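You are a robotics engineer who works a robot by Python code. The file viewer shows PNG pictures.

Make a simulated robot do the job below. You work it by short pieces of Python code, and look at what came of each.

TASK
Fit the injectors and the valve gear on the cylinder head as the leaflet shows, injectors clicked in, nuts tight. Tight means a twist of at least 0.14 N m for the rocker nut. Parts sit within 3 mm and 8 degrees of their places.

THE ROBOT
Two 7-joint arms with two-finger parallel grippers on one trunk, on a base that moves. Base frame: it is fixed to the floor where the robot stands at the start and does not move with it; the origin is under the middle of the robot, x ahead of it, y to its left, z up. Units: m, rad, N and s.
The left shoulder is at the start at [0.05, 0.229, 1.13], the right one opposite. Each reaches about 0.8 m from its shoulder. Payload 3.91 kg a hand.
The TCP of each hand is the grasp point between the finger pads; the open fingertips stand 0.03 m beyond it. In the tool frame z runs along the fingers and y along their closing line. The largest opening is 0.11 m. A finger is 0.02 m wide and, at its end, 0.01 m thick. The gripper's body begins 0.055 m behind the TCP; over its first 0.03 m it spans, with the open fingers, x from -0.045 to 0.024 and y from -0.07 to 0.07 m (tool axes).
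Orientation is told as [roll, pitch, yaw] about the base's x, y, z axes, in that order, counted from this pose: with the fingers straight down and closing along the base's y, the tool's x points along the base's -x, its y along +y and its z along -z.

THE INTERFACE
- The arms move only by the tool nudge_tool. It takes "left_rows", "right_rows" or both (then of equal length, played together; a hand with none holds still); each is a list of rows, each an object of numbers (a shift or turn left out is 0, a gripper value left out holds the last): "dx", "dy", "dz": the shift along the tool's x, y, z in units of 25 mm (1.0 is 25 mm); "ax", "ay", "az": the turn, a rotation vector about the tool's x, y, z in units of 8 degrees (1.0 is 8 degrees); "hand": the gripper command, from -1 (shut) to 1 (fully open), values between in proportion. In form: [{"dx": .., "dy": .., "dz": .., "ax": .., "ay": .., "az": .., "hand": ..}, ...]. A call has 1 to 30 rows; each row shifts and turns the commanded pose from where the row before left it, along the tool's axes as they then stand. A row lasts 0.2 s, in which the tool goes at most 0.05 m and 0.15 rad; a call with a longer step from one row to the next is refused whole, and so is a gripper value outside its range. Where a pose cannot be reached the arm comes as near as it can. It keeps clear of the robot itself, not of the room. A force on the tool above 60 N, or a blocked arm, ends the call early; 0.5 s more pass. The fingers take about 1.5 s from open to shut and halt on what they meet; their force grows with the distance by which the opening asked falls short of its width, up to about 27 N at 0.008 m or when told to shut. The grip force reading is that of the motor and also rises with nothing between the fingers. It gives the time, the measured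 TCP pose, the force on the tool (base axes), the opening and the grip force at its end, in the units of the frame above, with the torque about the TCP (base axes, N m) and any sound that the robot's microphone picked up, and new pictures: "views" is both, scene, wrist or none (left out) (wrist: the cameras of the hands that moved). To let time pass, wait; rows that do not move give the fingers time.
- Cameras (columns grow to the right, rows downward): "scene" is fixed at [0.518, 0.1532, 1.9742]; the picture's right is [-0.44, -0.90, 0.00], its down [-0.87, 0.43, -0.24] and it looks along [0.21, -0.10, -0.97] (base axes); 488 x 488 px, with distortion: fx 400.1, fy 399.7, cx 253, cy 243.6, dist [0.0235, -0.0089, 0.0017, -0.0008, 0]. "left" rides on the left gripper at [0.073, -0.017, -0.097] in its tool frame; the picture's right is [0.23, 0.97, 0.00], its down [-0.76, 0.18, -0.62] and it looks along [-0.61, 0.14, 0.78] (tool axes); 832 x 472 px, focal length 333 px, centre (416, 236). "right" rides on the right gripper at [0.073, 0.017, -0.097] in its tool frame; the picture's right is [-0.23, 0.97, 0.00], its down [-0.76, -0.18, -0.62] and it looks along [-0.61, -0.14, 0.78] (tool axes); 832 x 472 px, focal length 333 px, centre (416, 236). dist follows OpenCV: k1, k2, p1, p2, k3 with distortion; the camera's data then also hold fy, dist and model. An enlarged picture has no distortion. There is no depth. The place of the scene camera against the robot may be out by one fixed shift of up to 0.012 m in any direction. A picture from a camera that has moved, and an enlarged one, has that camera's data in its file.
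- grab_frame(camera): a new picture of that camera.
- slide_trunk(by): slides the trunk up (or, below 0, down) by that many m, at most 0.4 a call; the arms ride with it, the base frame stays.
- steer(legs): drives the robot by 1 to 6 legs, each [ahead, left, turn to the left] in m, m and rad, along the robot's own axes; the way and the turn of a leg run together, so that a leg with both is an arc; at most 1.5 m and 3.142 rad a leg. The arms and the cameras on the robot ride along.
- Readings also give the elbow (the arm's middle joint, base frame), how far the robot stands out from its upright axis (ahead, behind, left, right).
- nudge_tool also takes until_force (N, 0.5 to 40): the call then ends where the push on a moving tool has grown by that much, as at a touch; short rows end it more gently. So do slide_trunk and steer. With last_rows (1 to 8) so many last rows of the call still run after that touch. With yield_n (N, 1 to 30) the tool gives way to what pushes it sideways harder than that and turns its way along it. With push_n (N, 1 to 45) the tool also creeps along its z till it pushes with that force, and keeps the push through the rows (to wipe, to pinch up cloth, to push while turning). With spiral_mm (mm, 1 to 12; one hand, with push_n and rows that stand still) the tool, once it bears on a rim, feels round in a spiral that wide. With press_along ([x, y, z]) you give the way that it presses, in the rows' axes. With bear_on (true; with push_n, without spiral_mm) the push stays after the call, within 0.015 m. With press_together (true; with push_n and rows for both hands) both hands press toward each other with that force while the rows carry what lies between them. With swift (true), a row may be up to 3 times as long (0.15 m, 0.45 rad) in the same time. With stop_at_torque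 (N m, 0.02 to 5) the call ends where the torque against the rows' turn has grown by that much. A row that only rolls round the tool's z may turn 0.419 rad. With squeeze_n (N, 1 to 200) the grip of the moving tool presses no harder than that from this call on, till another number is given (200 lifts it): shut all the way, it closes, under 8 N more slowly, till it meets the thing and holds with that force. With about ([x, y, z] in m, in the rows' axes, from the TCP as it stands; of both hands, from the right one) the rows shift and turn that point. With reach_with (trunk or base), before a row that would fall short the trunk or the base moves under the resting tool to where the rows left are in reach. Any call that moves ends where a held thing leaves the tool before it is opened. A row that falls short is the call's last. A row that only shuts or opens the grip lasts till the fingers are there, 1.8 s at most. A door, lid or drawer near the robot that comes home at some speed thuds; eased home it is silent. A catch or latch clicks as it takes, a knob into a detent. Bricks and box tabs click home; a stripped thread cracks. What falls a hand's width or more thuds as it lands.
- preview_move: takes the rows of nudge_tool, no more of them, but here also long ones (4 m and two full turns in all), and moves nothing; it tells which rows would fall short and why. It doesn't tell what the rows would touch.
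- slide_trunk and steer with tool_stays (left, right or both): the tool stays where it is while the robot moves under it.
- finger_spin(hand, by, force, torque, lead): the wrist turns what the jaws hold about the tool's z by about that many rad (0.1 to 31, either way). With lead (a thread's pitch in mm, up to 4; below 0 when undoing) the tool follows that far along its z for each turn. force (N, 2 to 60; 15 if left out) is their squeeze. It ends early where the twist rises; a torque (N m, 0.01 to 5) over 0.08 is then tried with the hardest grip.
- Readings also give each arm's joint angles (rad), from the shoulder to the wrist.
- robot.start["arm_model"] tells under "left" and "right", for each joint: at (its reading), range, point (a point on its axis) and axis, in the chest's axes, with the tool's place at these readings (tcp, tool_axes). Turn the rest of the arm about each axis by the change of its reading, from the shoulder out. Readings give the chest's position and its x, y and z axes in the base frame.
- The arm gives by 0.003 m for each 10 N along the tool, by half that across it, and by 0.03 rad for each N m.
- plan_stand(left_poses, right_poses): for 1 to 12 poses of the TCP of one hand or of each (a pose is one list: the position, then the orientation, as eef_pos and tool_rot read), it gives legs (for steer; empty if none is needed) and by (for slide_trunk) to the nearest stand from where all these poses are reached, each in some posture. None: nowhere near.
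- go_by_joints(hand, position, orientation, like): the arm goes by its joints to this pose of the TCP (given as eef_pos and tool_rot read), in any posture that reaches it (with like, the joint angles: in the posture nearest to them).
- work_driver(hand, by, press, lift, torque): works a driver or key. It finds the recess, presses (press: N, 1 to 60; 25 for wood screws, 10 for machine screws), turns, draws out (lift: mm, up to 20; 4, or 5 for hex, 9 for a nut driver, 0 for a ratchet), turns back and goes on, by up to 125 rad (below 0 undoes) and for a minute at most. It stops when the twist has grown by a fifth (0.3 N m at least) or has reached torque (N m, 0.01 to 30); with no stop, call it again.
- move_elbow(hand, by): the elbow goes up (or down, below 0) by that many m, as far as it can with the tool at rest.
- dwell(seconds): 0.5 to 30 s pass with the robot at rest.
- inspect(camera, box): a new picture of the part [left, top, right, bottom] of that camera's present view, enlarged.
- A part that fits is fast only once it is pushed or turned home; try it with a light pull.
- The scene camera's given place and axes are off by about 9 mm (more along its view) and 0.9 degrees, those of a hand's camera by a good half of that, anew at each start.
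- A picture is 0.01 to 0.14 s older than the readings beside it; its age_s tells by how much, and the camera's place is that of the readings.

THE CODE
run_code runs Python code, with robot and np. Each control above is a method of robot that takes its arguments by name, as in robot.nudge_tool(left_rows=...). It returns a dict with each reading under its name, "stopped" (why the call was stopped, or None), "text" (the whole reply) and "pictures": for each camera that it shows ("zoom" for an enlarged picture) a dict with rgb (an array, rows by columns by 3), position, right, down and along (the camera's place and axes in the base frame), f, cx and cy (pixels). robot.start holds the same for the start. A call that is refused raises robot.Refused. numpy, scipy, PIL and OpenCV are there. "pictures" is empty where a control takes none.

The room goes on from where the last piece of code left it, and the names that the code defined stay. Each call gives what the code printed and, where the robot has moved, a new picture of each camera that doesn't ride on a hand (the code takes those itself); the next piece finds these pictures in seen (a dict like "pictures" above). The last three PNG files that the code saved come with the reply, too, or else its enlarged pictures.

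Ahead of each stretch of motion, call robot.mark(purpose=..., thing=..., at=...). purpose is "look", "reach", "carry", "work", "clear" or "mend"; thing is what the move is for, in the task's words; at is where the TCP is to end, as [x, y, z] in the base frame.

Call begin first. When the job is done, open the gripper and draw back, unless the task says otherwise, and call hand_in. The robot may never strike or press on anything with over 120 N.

Request:
begin()

```text
The code runs in /workdir/runs/start0.
time_s: 0.0
left_eef_pos: [0.413, 0.1567, 1.186]
left_tool_rot: [0.001, 0.0, 0.003]
left_contact_force: [0.1, 0.0, 0.0]
left_moment: [0.0, 0.02, 0.01]
left_width: 0.1099
left_grasp_force: 0.1
left_joint angles: [1.991, 0.625, -1.328, 1.646, -1.157, 2.011, -1.983]
left_elbow: [0.2904, 0.3946, 1.2416]
right_eef_pos: [0.3815, -0.1655, 1.1724]
right_tool_rot: [-0.001, -0.001, 0.001]
right_contact_force: [0.0, 0.3, -0.4]
right_moment: [0.03, 0.01, -0.01]
right_width: 0.11
right_grasp_force: 0.1
right_joint angles: [1.944, 0.702, -1.267, 1.805, -1.127, 2.011, -1.894]
right_elbow: [0.2813, -0.4149, 1.226]
trunk travel left (down, up): [-0.35, 0.153]
robot x, y, heading: [-0.001, -0.0041, -0.002]
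stands out: [0.457, 0.295, 0.463, 0.482]
chest position: [0.0004, -0.0006, 1.1308]
chest axes: [[1.0, 0.0, 0.0], [0.0, 1.0, 0.0], [0.0, 0.0, 1.0]]
at 0 s; pictures: scene
```

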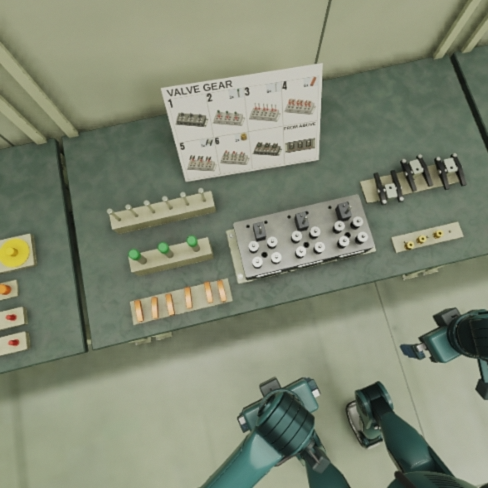

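```python
from PIL import Image
import cv2
print(robot.start.keys())
print(robot.start['text'])
print(robot.start['arm_model'])
def sv(p,name):
    Image.fromarray(np.asarray(p['rgb']).astype(np.uint8)).save(name)
r=robot.inspect(camera='scene',box=[155,55,335,190]); print(r['text']); sv(r['pictures']['zoom'],'a.png')
print({k:v for k,v in r['pictures']['zoom'].items() if k!='rgb'}, r['pictures']['zoom']['rgb'].shape)
r=robot.inspect(camera='scene',box=[220,175,385,295]); sv(r['pictures']['zoom'],'b.png')
r=robot.inspect(camera='scene',box=[95,175,245,335]); sv(r['pictures']['zoom'],'c.png')
```

```text
dict_keys(['stopped', 'text', 'time_s', 'left_eef_pos', 'left_tool_rot', 'left_contact_force', 'left_moment', 'left_width', 'left_grasp_force', 'left_joint angles', 'left_elbow', 'right_eef_pos', 'right_tool_rot', 'right_contact_force', 'right_moment', 'right_width', 'right_grasp_force', 'right_joint angles', 'right_elbow', 'trunk travel left (down, up)', 'robot x, y, heading', 'stands out', 'chest position', 'chest axes', 'pictures', 'arm_model'])
time_s: 0.0
left_eef_pos: [0.413, 0.1567, 1.186]
left_tool_rot: [0.001, 0.0, 0.003]
left_contact_force: [0.1, 0.0, 0.0]
left_moment: [0.0, 0.02, 0.01]
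left_width: 0.1099
left_grasp_force: 0.1
left_joint angles: [1.991, 0.625, -1.328, 1.646, -1.157, 2.011, -1.983]
left_elbow: [0.2904, 0.3946, 1.2416]
right_eef_pos: [0.3815, -0.1655, 1.1724]
right_tool_rot: [-0.001, -0.001, 0.001]
right_contact_force: [0.0, 0.3, -0.4]
right_moment: [0.03, 0.01, -0.01]
right_width: 0.11
right_grasp_force: 0.1
right_joint angles: [1.944, 0.702, -1.267, 1.805, -1.127, 2.011, -1.894]
right_elbow: [0.2813, -0.4149, 1.226]
trunk travel left (down, up): [-0.35, 0.153]
robot x, y, heading: [-0.001, -0.0041, -0.002]
stands out: [0.457, 0.295, 0.463, 0.482]
chest position: [0.0004, -0.0006, 1.1308]
chest axes: [[1.0, 0.0, 0.0], [0.0, 1.0, 0.0], [0.0, 0.0, 1.0]]
{'left': {'at': [1.99177, 0.62518, -1.32802, 1.6455, -1.15646, 2.00992, -1.98357], 'range': [[-1.15192, 2.96706], [-0.40143, 2.56563], [-2.56563, 2.56563], [0.03491, 2.51327], [-2.86234, 2.86234], [-2.00713, 2.00713], [-3.00197, 3.00197]], 'point': [[0.05, 0.1646, 0.0], [0.05, 0.229, 0.0], [0.1188, 0.2834, 0.0308], [0.2878, 0.3947, 0.1117], [0.3381, 0.3256, 0.1599], [0.4124, 0.1566, 0.2467], [0.4124, 0.1566, 0.1917]], 'axis': [[0.0, -1.0, 0.0], [-0.4086, 0.0, 0.9127], [-0.7401, -0.5853, -0.3313], [0.5251, -0.195, -0.8284], [-0.3638, 0.8286, -0.4256], [0.9157, 0.402, -0.0002], [0.0, 0.0005, 1.0]], 'slides': [False, False, False, False, False, False, False], 'tcp': [0.4124, 0.1565, 0.0567], 'tool_axes': [[-1.0, -0.0009, 0.0], [-0.0009, 1.0, -0.0005], [0.0, -0.0005, -1.0]]}, 'right': {'at': [1.94447, 0.70145, -1.26693, 1.80415, -1.12818, 2.00992, -1.89368], 'range': [[-1.15192, 2.96706], [-0.40143, 2.56563], [-2.56563, 2.56563], [0.03491, 2.51327], [-2.86234, 2.86234], [-2.00713, 2.00713], [-3.00197, 3.00197]], 'point': [[0.05, -0.1646, 0.0], [0.05, -0.229, 0.0], [0.1161, -0.289, 0.0259], [0.2797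, -0.4145, 0.0965], [0.3233, -0.3413, 0.1451], [0.3819, -0.1662, 0.2318], [0.3819, -0.1662, 0.1768]], 'axis': [[0.0, -1.0, 0.0], [0.365, 0.0, -0.931], [0.7112, -0.6453, 0.2788], [-0.5281, -0.2286, 0.8178], [0.2871, 0.8583, 0.4253], [-0.9484, 0.3172, -0.0001], [0.0001, 0.0001, -1.0]], 'slides': [False, False, False, False, False, False, False], 'tcp': [0.3819, -0.1662, 0.0418], 'tool_axes': [[-1.0, -0.0001, -0.0001], [-0.0001, 1.0, 0.0001], [0.0001, 0.0001, -1.0]]}}
2.71 times; it has an f, cx and cy of its own
{'position': array([0.518 , 0.1532, 1.9742]), 'right': array([-0.4402, -0.8979,  0.    ]), 'down': array([-0.8721,  0.4276, -0.238 ]), 'along': array([ 0.2137, -0.1048, -0.9713]), 'f': 1086.0, 'cx': 265.3, 'cy': 572.2, 'age_s': 0.05} (488, 488, 3)
at 0 s; pictures: a.png, b.png, c.png
```

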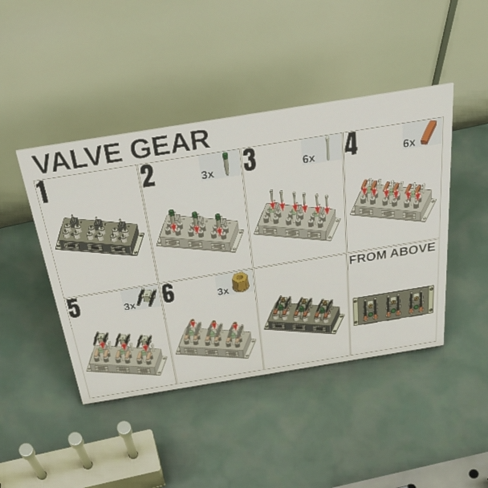

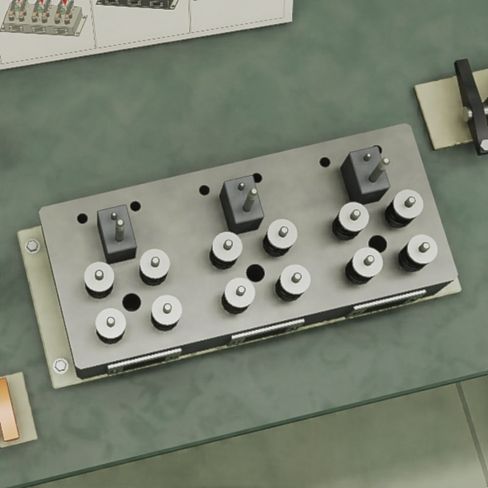

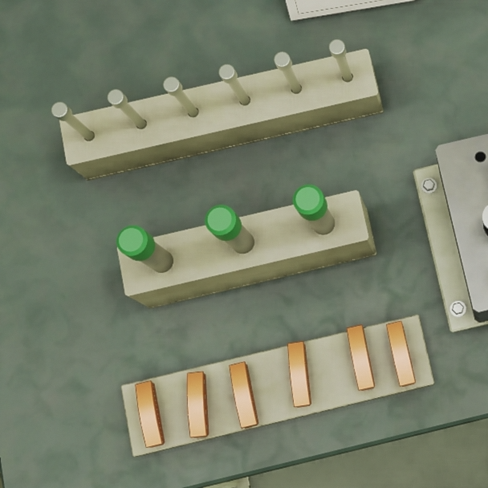

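```python
def zoom(cam,box):
    r=robot.inspect(camera=cam,box=box); return r['pictures']['zoom']
def mosaic(ps,name,cols=2,scale=1.5):
    ims=[np.asarray(p['rgb']).astype(np.uint8) for p in ps]
    ims=[cv2.resize(i,None,fx=scale,fy=scale,interpolation=cv2.INTER_CUBIC) for i in ims]
    h=max(i.shape[0] for i in ims); w=max(i.shape[1] for i in ims)
    rows=(len(ims)+cols-1)//cols
    M=np.zeros((rows*h,cols*w,3),np.uint8)
    for k,i in enumerate(ims):
        M[(k//cols)*h:(k//cols)*h+i.shape[0],(k%cols)*w:(k%cols)*w+i.shape[1]]=i
    Image.fromarray(M).save(name)
bx=[[165,90,215,140],[203,85,253,135],[240,80,290,130],[277,73,327,123]]
mosaic([zoom('scene',b) for b in bx],'a.png')
bx=[[176,132,226,182],[211,127,261,177],[244,122,294,172],[277,117,327,167]]
mosaic([zoom('scene',b) for b in bx],'b.png')
sv(zoom('scene',[355,140,475,260]),'c.png')
```

```text
at 0 s; pictures: a.png, b.png, c.png
```

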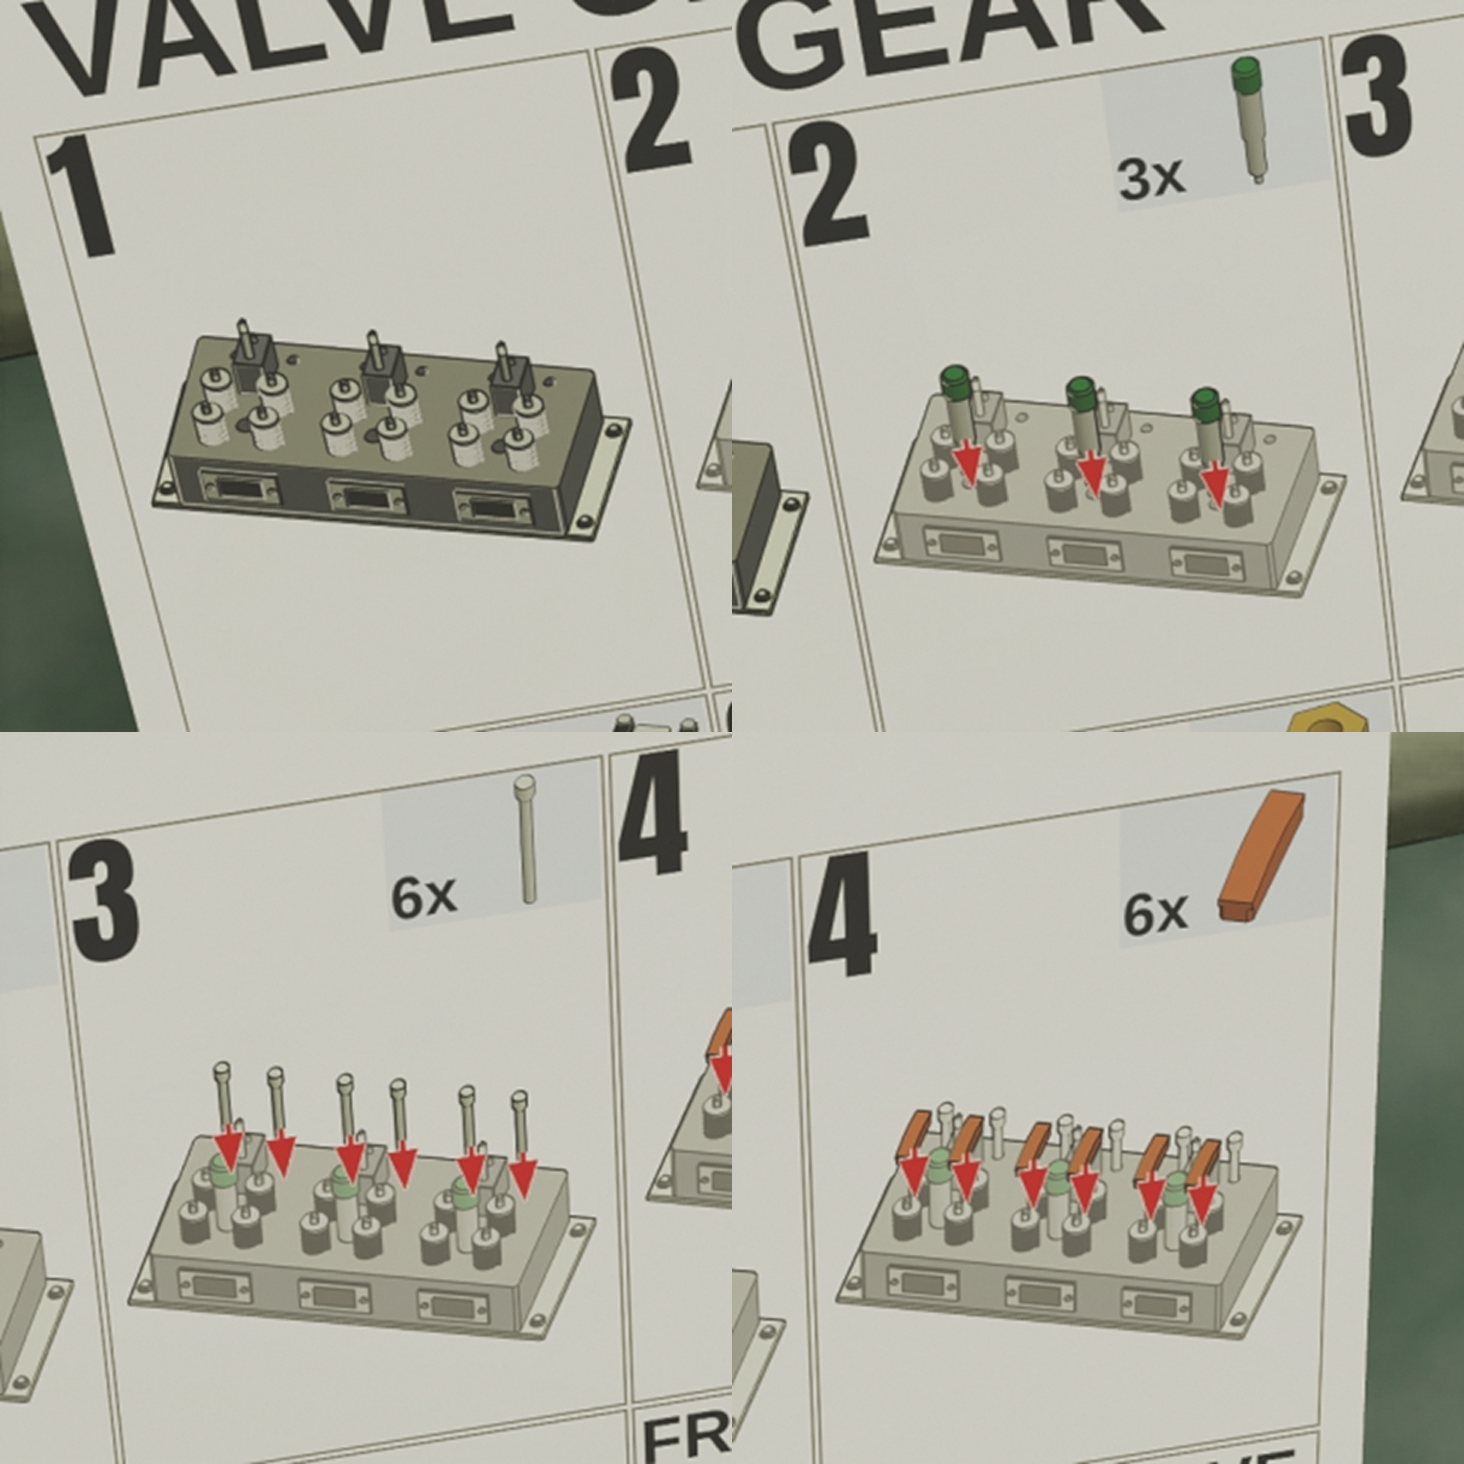

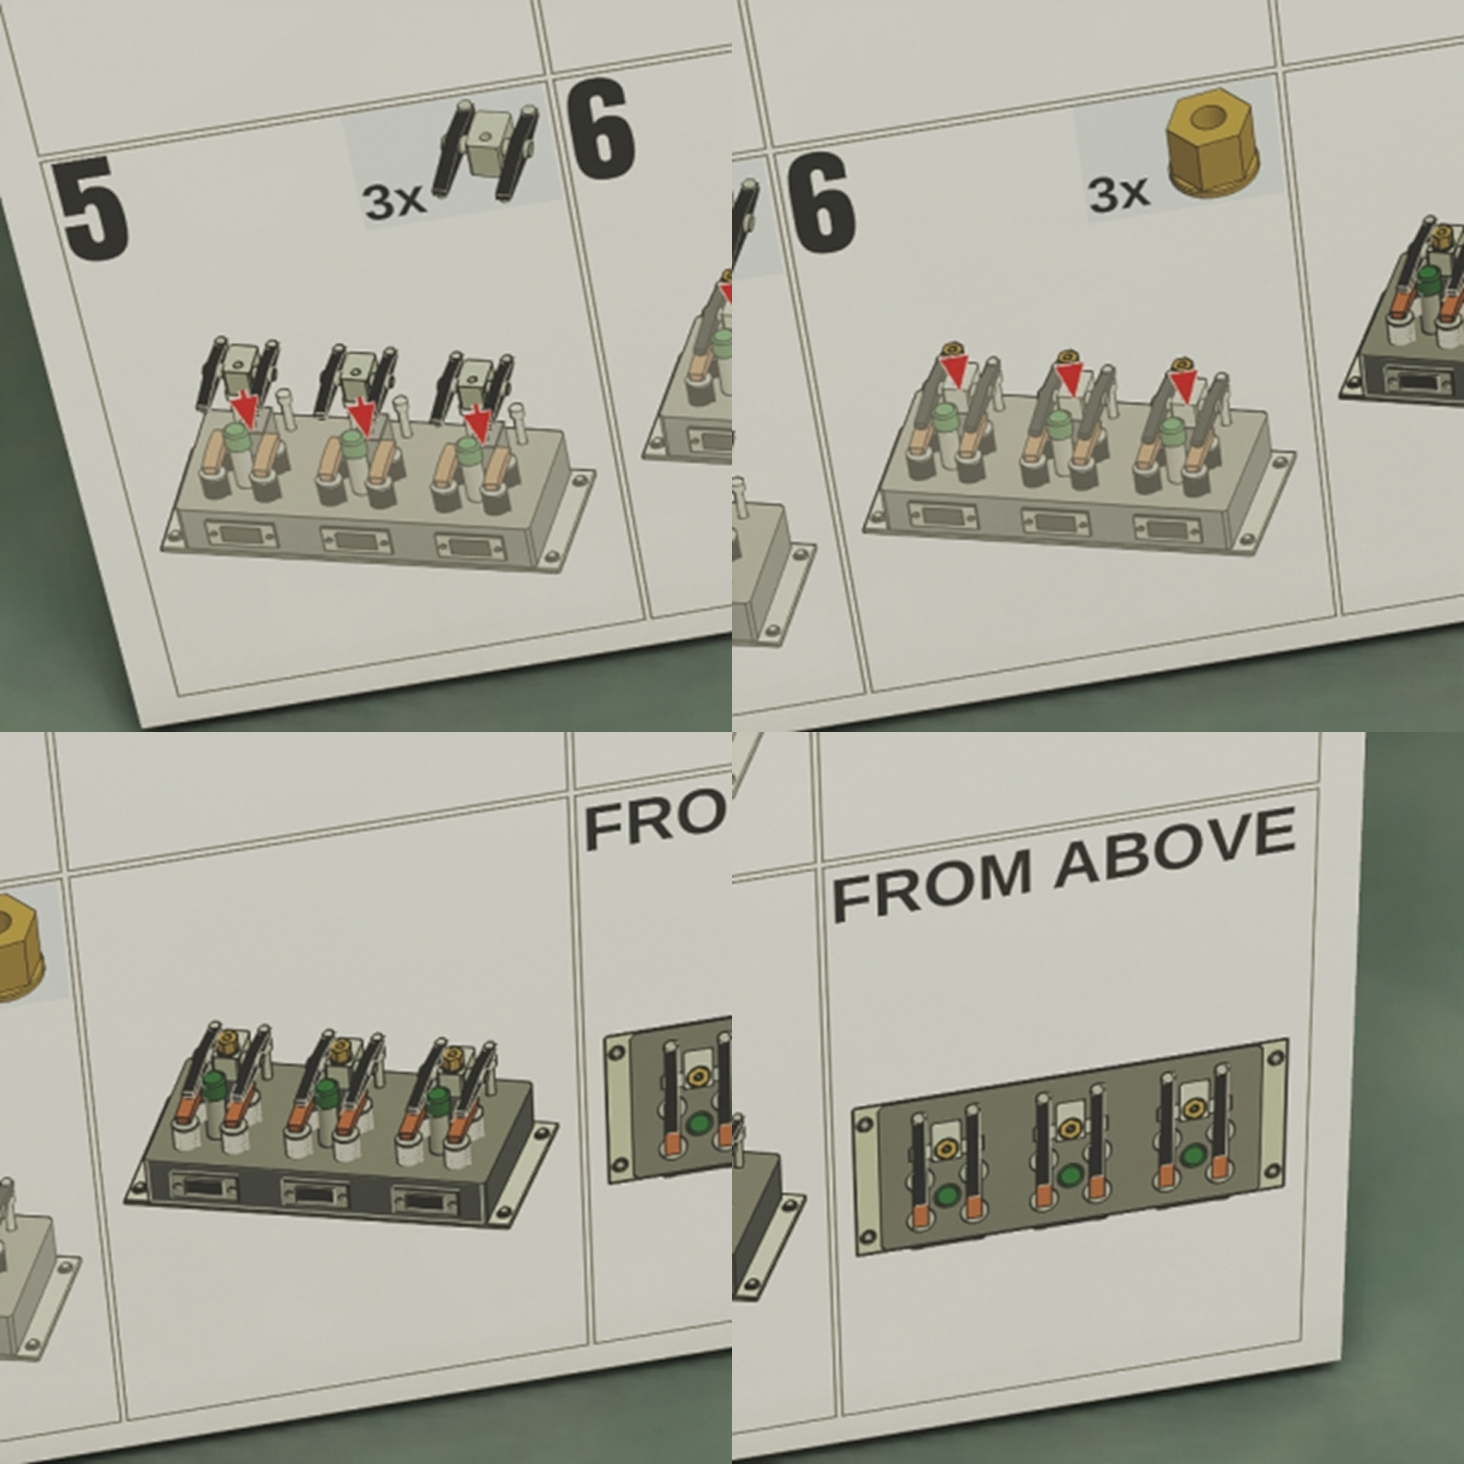

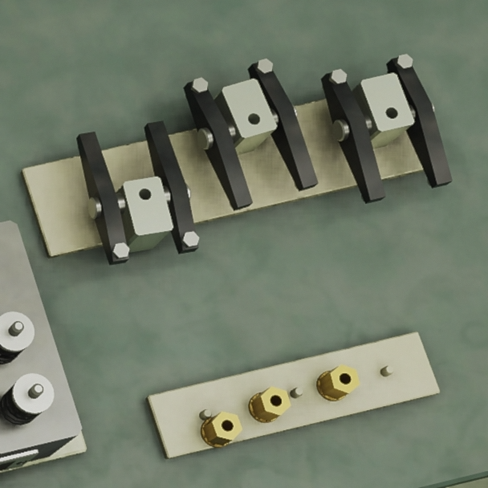

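```python
L0=robot.grab_frame(camera='left')['pictures']['left']; R0=robot.grab_frame(camera='right')['pictures']['right']
S0=robot.grab_frame(camera='scene')['pictures']['scene']
sv(L0,'a.png'); sv(R0,'b.png')
for p in (L0,R0,S0): print({k:v for k,v in p.items() if k!='rgb'})
mosaic([S0],'c.png',1,2.5)
```

```text
{'position': array([0.3405, 0.1389, 1.2828]), 'right': array([-2.291e-01,  9.734e-01,  5.000e-04]), 'down': array([0.7614, 0.1789, 0.6231]), 'along': array([ 0.6065,  0.1432, -0.7821]), 'f': 333.0, 'cx': 416.0, 'cy': 236.0, 'age_s': 0.052}
{'position': array([ 0.3091, -0.149 ,  1.2686]), 'right': array([0.2262, 0.9741, 0.0014]), 'down': array([ 0.7621, -0.1778,  0.6225]), 'along': array([ 0.6067, -0.1397, -0.7825]), 'f': 333.0, 'cx': 416.0, 'cy': 236.0, 'age_s': 0.053}
{'position': array([0.518 , 0.1532, 1.9742]), 'right': array([-0.4402, -0.8979,  0.    ]), 'down': array([-0.8721,  0.4276, -0.238 ]), 'along': array([ 0.2137, -0.1048, -0.9713]), 'f': 400.1, 'cx': 253.0, 'cy': 243.6, 'fy': 399.7, 'dist': array([ 0.0235, -0.0089,  0.0017, -0.0008,  0.    ]), 'model': 'radial', 'age_s': 0.05}
at 0 s; pictures: a.png, b.png, c.png
```

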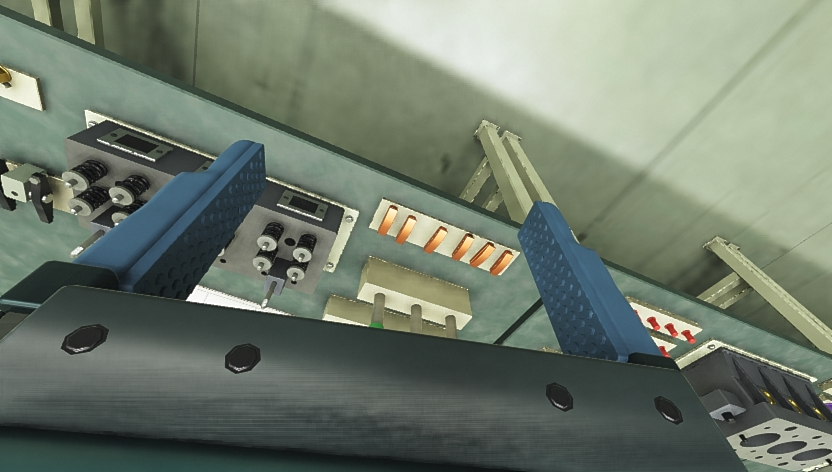

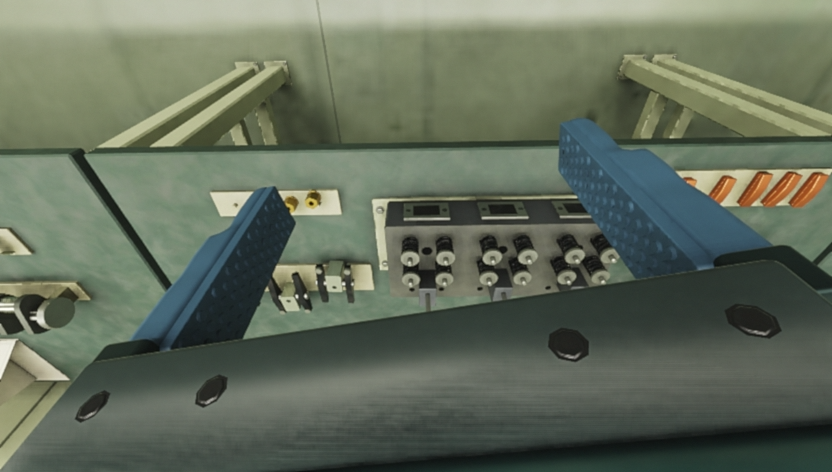

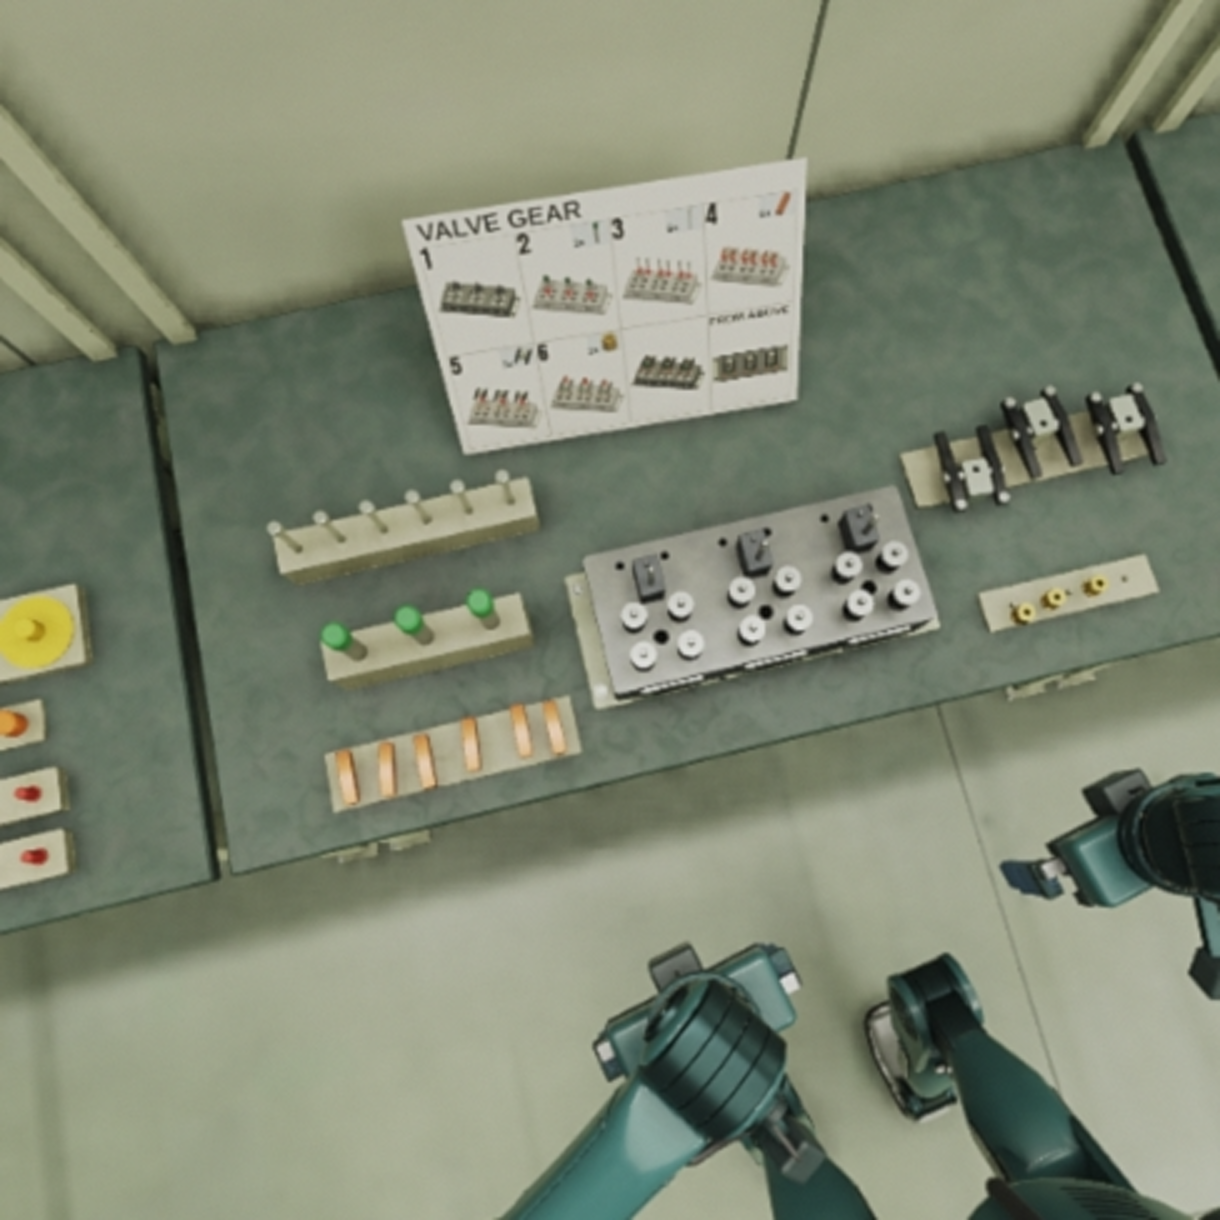

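```python
ZL1=zoom('left',[230,170,530,340]); ZL2=zoom('left',[0,80,280,260]); ZR1=zoom('right',[360,170,640,330]); ZR2=zoom('right',[190,170,400,330])
for p in (ZL1,ZL2,ZR1,ZR2): print({k:v for k,v in p.items() if k in('f','cx','cy')},p['rgb'].shape)
mosaic([ZL1,ZL2],'a.png',1,1.5); mosaic([ZR1,ZR2],'b.png',1,1.5)
```

```text
{'f': 923.6, 'cx': 515.8, 'cy': 183.3} (472, 832, 3)
{'f': 873.3, 'cx': 1090.8, 'cy': 409.1} (472, 832, 3)
{'f': 982.4, 'cx': 168.2, 'cy': 194.7} (472, 832, 3)
{'f': 982.4, 'cx': 773.0, 'cy': 194.7} (472, 832, 3)
at 0 s; pictures: a.png, b.png
```

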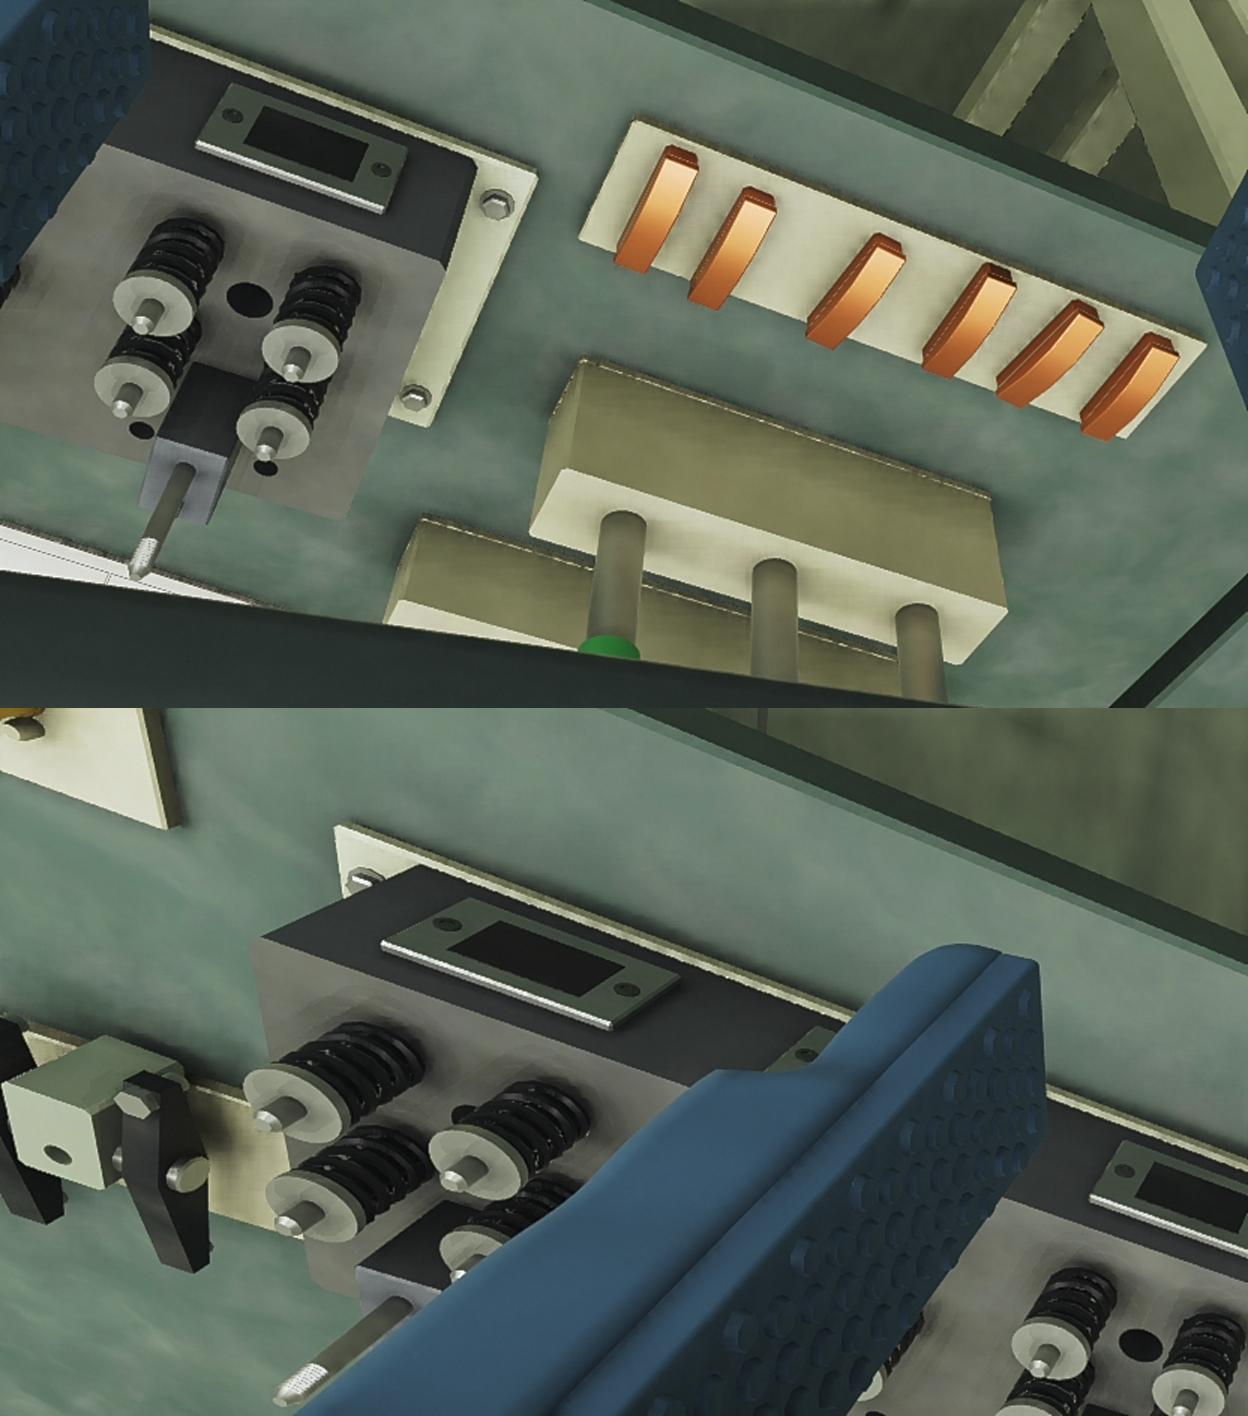

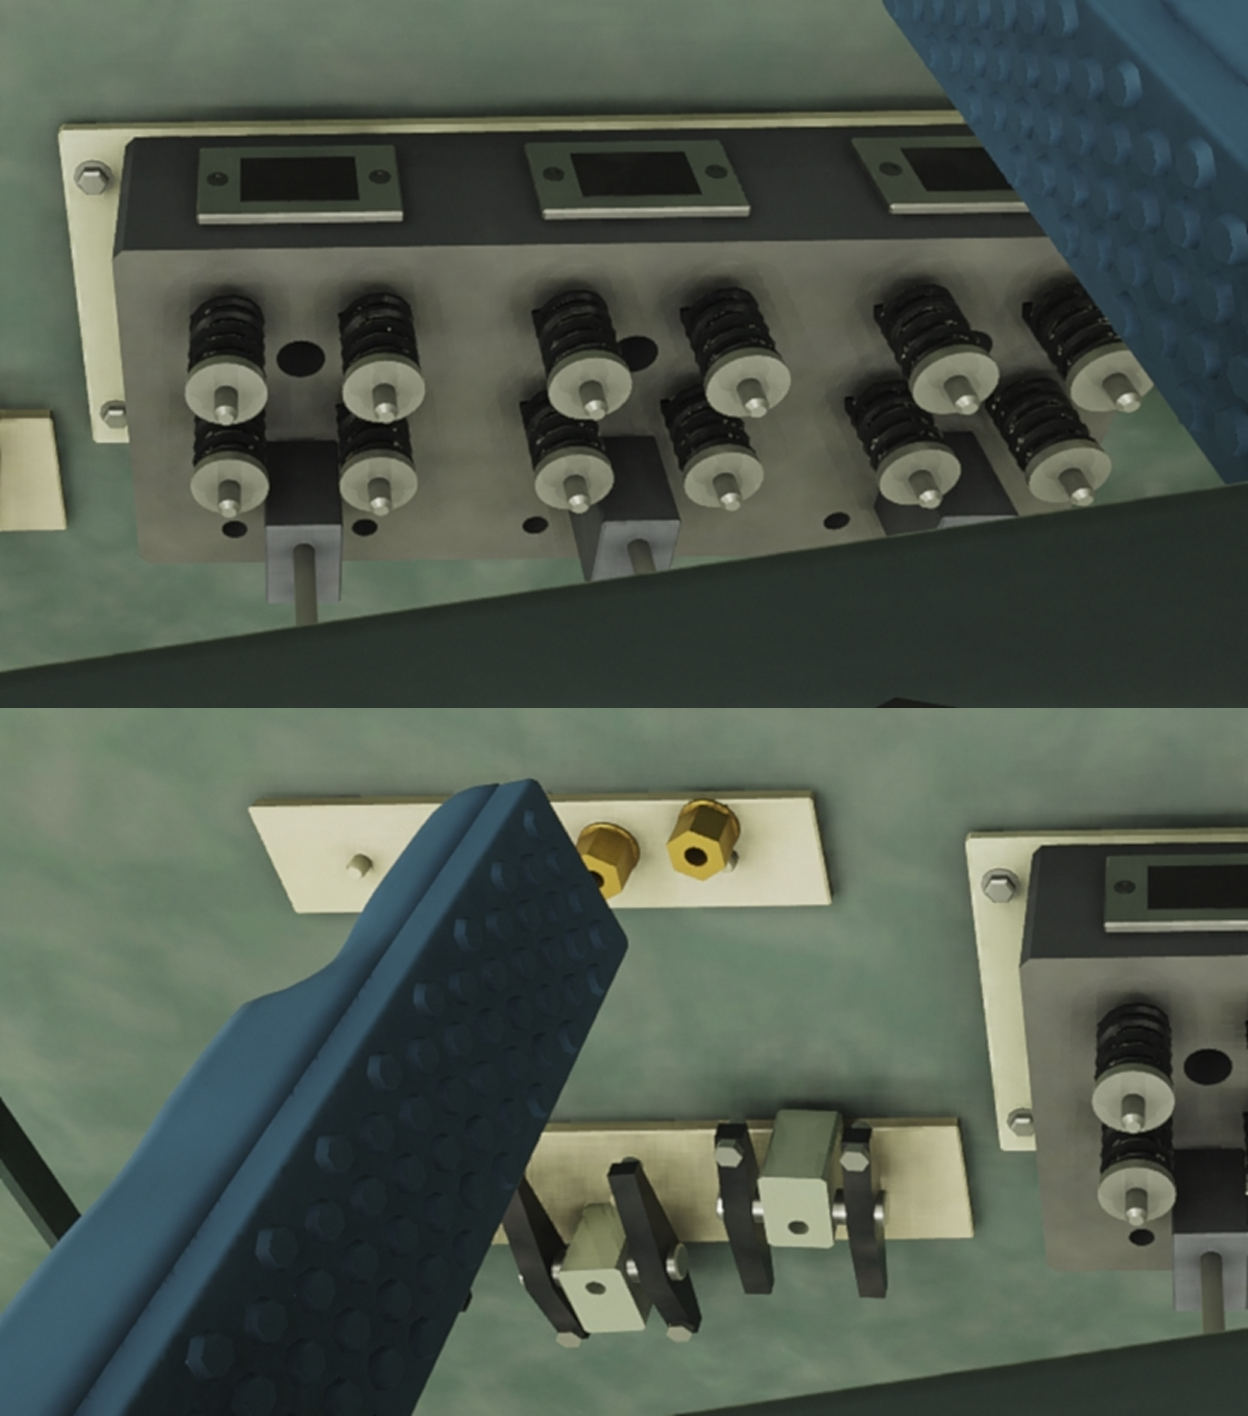

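```python
SZ={}
SZ['h1']=zoom('scene',[222,205,303,286]); SZ['h2']=zoom('scene',[268,195,349,276]); SZ['h3']=zoom('scene',[305,185,386,266])
for k,n in zip(['h1','h2','h3'],'abc'):
    mosaic([SZ[k]],n+'.png',1,2); print({kk:v for kk,v in SZ[k].items() if kk in('f','cx','cy')})
```

```text
{'f': 2408.1, 'cx': 186.6, 'cy': 232.7}
{'f': 2408.1, 'cx': -89.8, 'cy': 293.0}
{'f': 2410.5, 'cx': -312.7, 'cy': 353.1}
at 0 s; pictures: a.png, b.png, c.png
```

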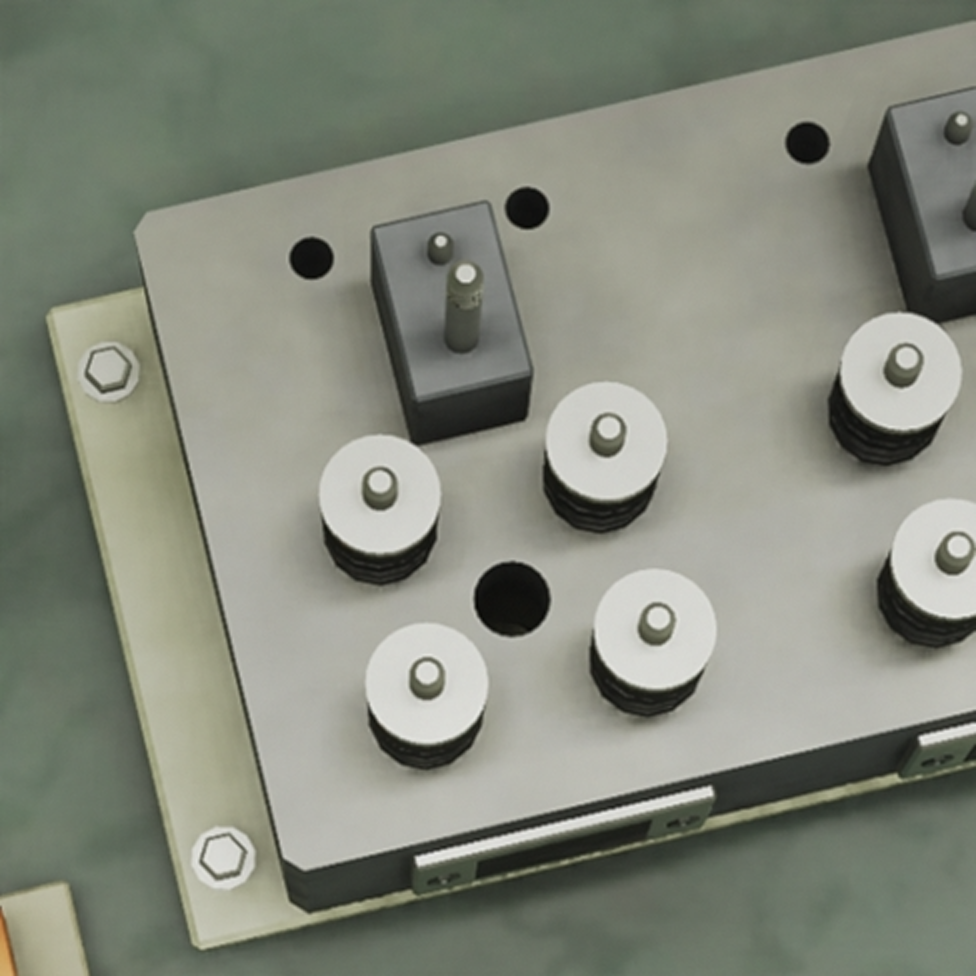

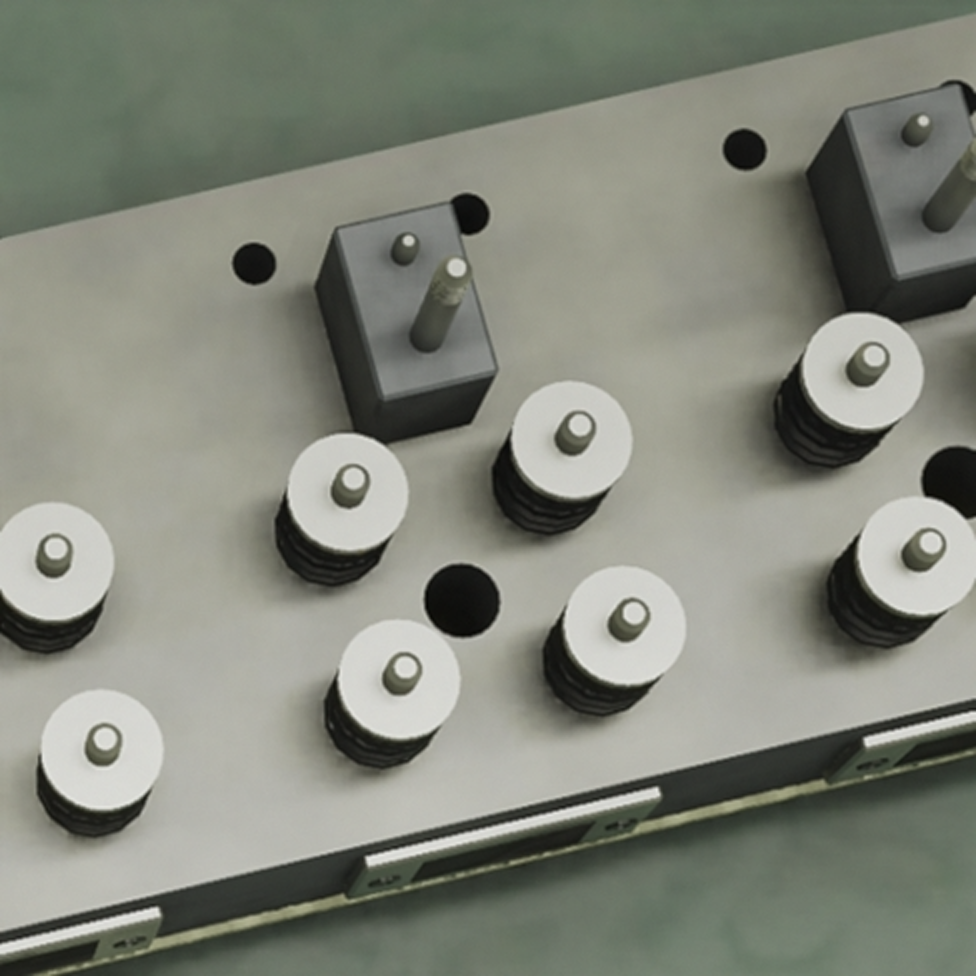

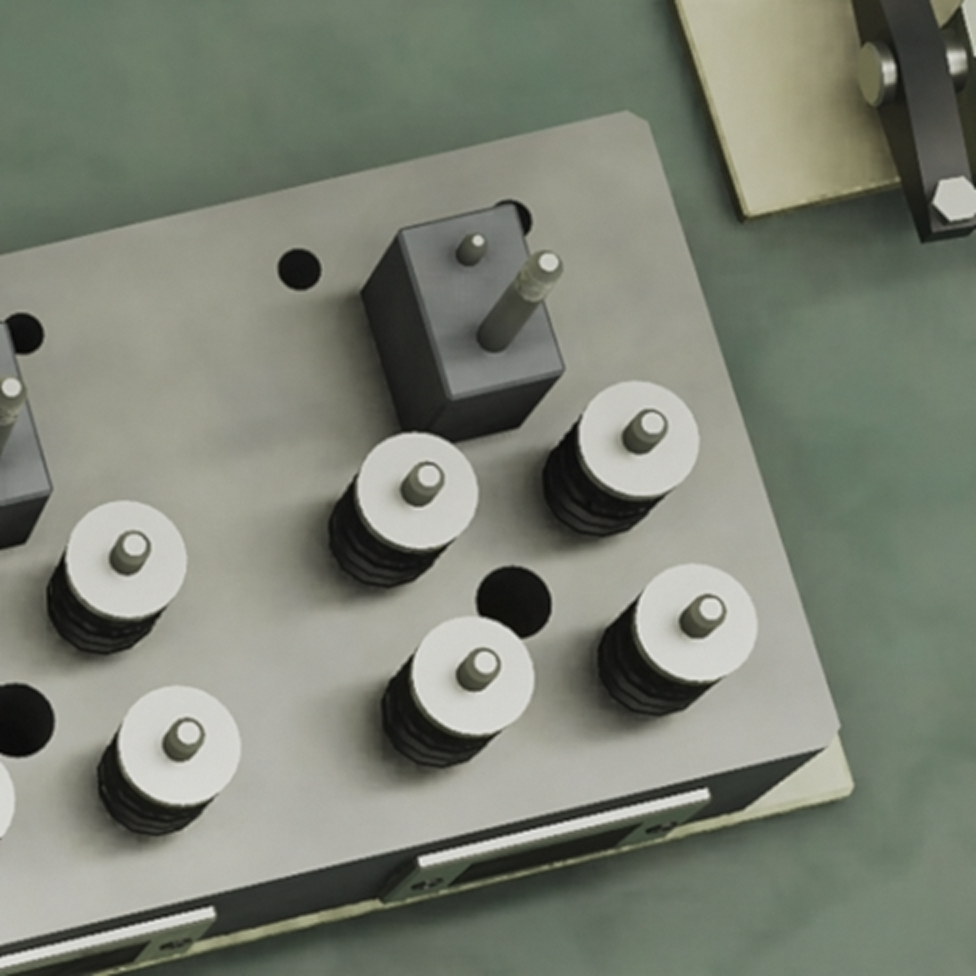

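```python
from scipy.spatial.transform import Rotation as Rot
from scipy.optimize import least_squares
np.set_printoptions(precision=4,suppress=True,linewidth=160)
R_DOWN=np.diag([-1.,1,-1])
def toolR(rpy): return Rot.from_euler('xyz',rpy).as_matrix()@R_DOWN
def camR(p): return np.array([p['right'],p['down'],p['along']],float).T
OBS=[]  # (cam, pic, name, u, v, sigma)
def add(cam,p,d,scale=1.,off=(0,0),sig=1.0):
    for k,(u,v) in d.items(): OBS.append((cam,p,k,(u-off[0])/scale,(v-off[1])/scale,sig))
add('scene',SZ['h1'],dict(r1L=(311.5,258),r1R=(527.5,207.5),r2L=(807.5,143),i1=(512,598.5),v1BL=(380,481),v1BR=(609,427),v1FL=(427,671),v1FR=(658,617),s1=(465,273),d1=(441,241),bBL=(108,369),bFL=(223,856)),2,sig=.6)
add('scene',SZ['h2'],dict(r2L=(254,263),r3L=(744.5,149),i2=(462,600),v2BL=(353,478),v2BR=(579,424),v2FL=(404,667),v2FR=(632,612),s2=(456,267),d2=(408,241)),2,sig=.6)
add('scene',SZ['h3'],dict(r3L=(299.5,269),i3=(514,602),v3BL=(427,476),v3BR=(650,423),v3FL=(484,662),v3FR=(709,608),s3=(548,262),d3=(477,241)),2,sig=.6)
add('left',ZL1,dict(i1=(249.5,299.5),r1R=(141.5,430),r1L=(265.5,467),v1FR=(142,326),v1FL=(293,373),v1BR=(120,410),v1BL=(265,454),s1=(136,575),bFL=(496,206),bBL=(415,399)),1.5)
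add('left',ZL2,dict(v3FR=(264,1123),v3FL=(449,1181),v3BR=(283,1224),s3=(281,1399),v1FR=(1040,1370),i1=(1140,1345)),1.5,(0,708))
add('right',ZR1,dict(i3=(300.5,358),r3R=(234.5,529),r3L=(364.5,527),r2R=(535,525),r1R=(836.5,521),v3FR=(226,416),v3FL=(386,414),v3BR=(229,508),v3BL=(380,506),v2FR=(597,409),v2FL=(757,407),v2BR=(578,504),v2BL=(731,502),v1FR=(968,404),v1FL=(1129,401),v1BR=(931,498),v1BL=(1083,496)),1.5)
CE={c:np.zeros(6) for c in('scene','left','right')}
def cpose(cam,p,ce=None):
    e=(ce or CE)[cam]; R=camR(p)
    U,_,Vt=np.linalg.svd(R); R=U@Vt
    return np.array(p['position'])+R@e[:3], R@Rot.from_rotvec(e[3:]).as_matrix()
def proj(cam,p,X,ce=None):
    c,R=cpose(cam,p,ce); q=(np.asarray(X)-c)@R
    return np.stack([p['cx']+p['f']*q[...,0]/q[...,2],p['cy']+p['f']*q[...,1]/q[...,2]],-1)
def ray(cam,p,u,v):
    c,R=cpose(cam,p); d=R@np.array([(u-p['cx'])/p['f'],(v-p['cy'])/p['f'],1]); return c,d/np.linalg.norm(d)
def onz(cam,p,u,v,z):
    c,d=ray(cam,p,u,v); return c+d*(z-c[2])/d[2]
def tri(rs):
    A=np.zeros((3,3));b=np.zeros(3)
    for c,d in rs: M=np.eye(3)-np.outer(d,d);A+=M;b+=M@c
    return np.linalg.solve(A,b)
HN=['x','y','z','yaw','pitch','vw','vu','vz','rw','ru','sw','sz','dw','dz']
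H=dict(x=.66,y=0,z=.95,yaw=-.22,pitch=.1,vw=.02,vu=.024,vz=.04,rw=.08,ru=.024,sw=.05,sz=.08,dw=.07,dz=.05)
def hloc(k,H):
    n=int(k[1]); u0=(2-n)*H['pitch']
    if k[0]=='i': return np.array([0,u0,0])
    if k[0]=='v': return np.array([H['vw']*(1 if k[2]=='B' else -1),u0+H['vu']*(1 if k[3]=='L' else -1),H['vz']])
    if k[0]=='r': return np.array([H['rw'],u0+H['ru']*(1 if k[2]=='L' else -1),0])
    if k[0]=='s': return np.array([H['sw'],u0,H['sz']])
    if k[0]=='d': return np.array([H['dw'],u0,H['dz']])
def Rz(a): return Rot.from_euler('z',a).as_matrix()
def hpt(k,H_=None):
    H_=H_ or H
    return np.array([H_['x'],H_['y'],H_['z']])+Rz(H_['yaw'])@hloc(k,H_)
def ishead(k): return k[0] in 'ivrsd' and len(k)>1 and k[1] in '123'
FP={}
def ba(verbose=True):
    global H,CE
    free=sorted({o[2] for o in OBS if not ishead(o[2])})
    free=[k for k in free if len({tuple(np.round(o[1]['position'],3)) for o in OBS if o[2]==k})>1]
    for k in free:
        if k not in FP: FP[k]=tri([ray(o[0],o[1],o[3],o[4]) for o in OBS if o[2]==k])
    ob=[o for o in OBS if ishead(o[2]) or o[2] in free]
    x0=np.r_[[H[k] for k in HN],CE['scene'],CE['left'],CE['right'],np.ravel([FP[k] for k in free])]
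    n=len(HN)
    def un(x): return dict(zip(HN,x[:n])),dict(scene=x[n:n+6],left=x[n+6:n+12],right=x[n+12:n+18]),dict(zip(free,x[n+18:].reshape(-1,3)))
    def f(x):
        h,ce,fp=un(x); r=[]
        for cam,p,k,u,v,s in ob: r+=list((proj(cam,p,hpt(k,h) if ishead(k) else fp[k],ce)-(u,v))/s)
        r+=list(ce['scene']/([.009]*3+[.009]*3))+list(ce['left']/([.003]*3+[.005]*3))+list(ce['right']/([.003]*3+[.005]*3))
        return np.array(r)
    s=least_squares(f,x0,x_scale=.001,loss='soft_l1',f_scale=2)
    H,CE,fp=un(s.x); FP.update(fp)
    sd=np.sqrt(np.diag(np.linalg.inv(s.jac.T@s.jac)))
    if verbose:
        print({k:(round(H[k],4),round(sd[i],4)) for i,k in enumerate(HN)}); print(CE); print('rms',np.sqrt(np.mean(s.fun**2)))
        for i,o in enumerate(ob):
            if np.abs(s.fun[2*i:2*i+2]).max()>2.5: print(o[0],o[2],s.fun[2*i:2*i+2])
ba(); print(FP)
```

```text
{'x': (np.float64(0.6902), np.float64(0.0053)), 'y': (np.float64(-0.0969), np.float64(0.0031)), 'z': (np.float64(0.8653), np.float64(0.0067)), 'yaw': (np.float64(-0.2138), np.float64(0.0037)), 'pitch': (np.float64(0.1209), np.float64(0.0016)), 'vw': (np.float64(0.0222), np.float64(0.0003)), 'vu': (np.float64(0.0262), np.float64(0.0004)), 'vz': (np.float64(0.0527), np.float64(0.0008)), 'rw': (np.float64(0.0909), np.float64(0.0013)), 'ru': (np.float64(0.0262), np.float64(0.0004)), 'sw': (np.float64(0.0521), np.float64(0.0007)), 'sz': (np.float64(0.0975), np.float64(0.0014)), 'dw': (np.float64(0.0724), np.float64(0.001)), 'dz': (np.float64(0.0546), np.float64(0.0011))}
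{'scene': array([ 0.0028,  0.0009,  0.0147, -0.003 , -0.0035, -0.0047]), 'left': array([ 0.0065, -0.0019, -0.0039,  0.0057, -0.004 ,  0.0006]), 'right': array([-0.0022,  0.0049,  0.0038, -0.0045,  0.0003,  0.0035])}
rms 0.5019834236617414
{'bBL': array([0.825 , 0.0783, 0.795 ]), 'bFL': array([0.7015, 0.1049, 0.7949])}
at 0 s; pictures: none, as the robot has not moved
```

```python
SZ['inj']=zoom('scene',[125,215,215,305]); SZ['rod1']=zoom('scene',[100,175,181,256]); SZ['rod2']=zoom('scene',[145,165,226,246])
SZ['br1']=zoom('scene',[125,260,206,341]); SZ['br2']=zoom('scene',[165,255,246,336])
mosaic([SZ['inj']],'a.png',1,2); mosaic([SZ['rod1'],SZ['rod2']],'b.png',2,2); mosaic([SZ['br1'],SZ['br2']],'c.png',2,2)
```

```text
at 0 s; pictures: a.png, b.png, c.png
```

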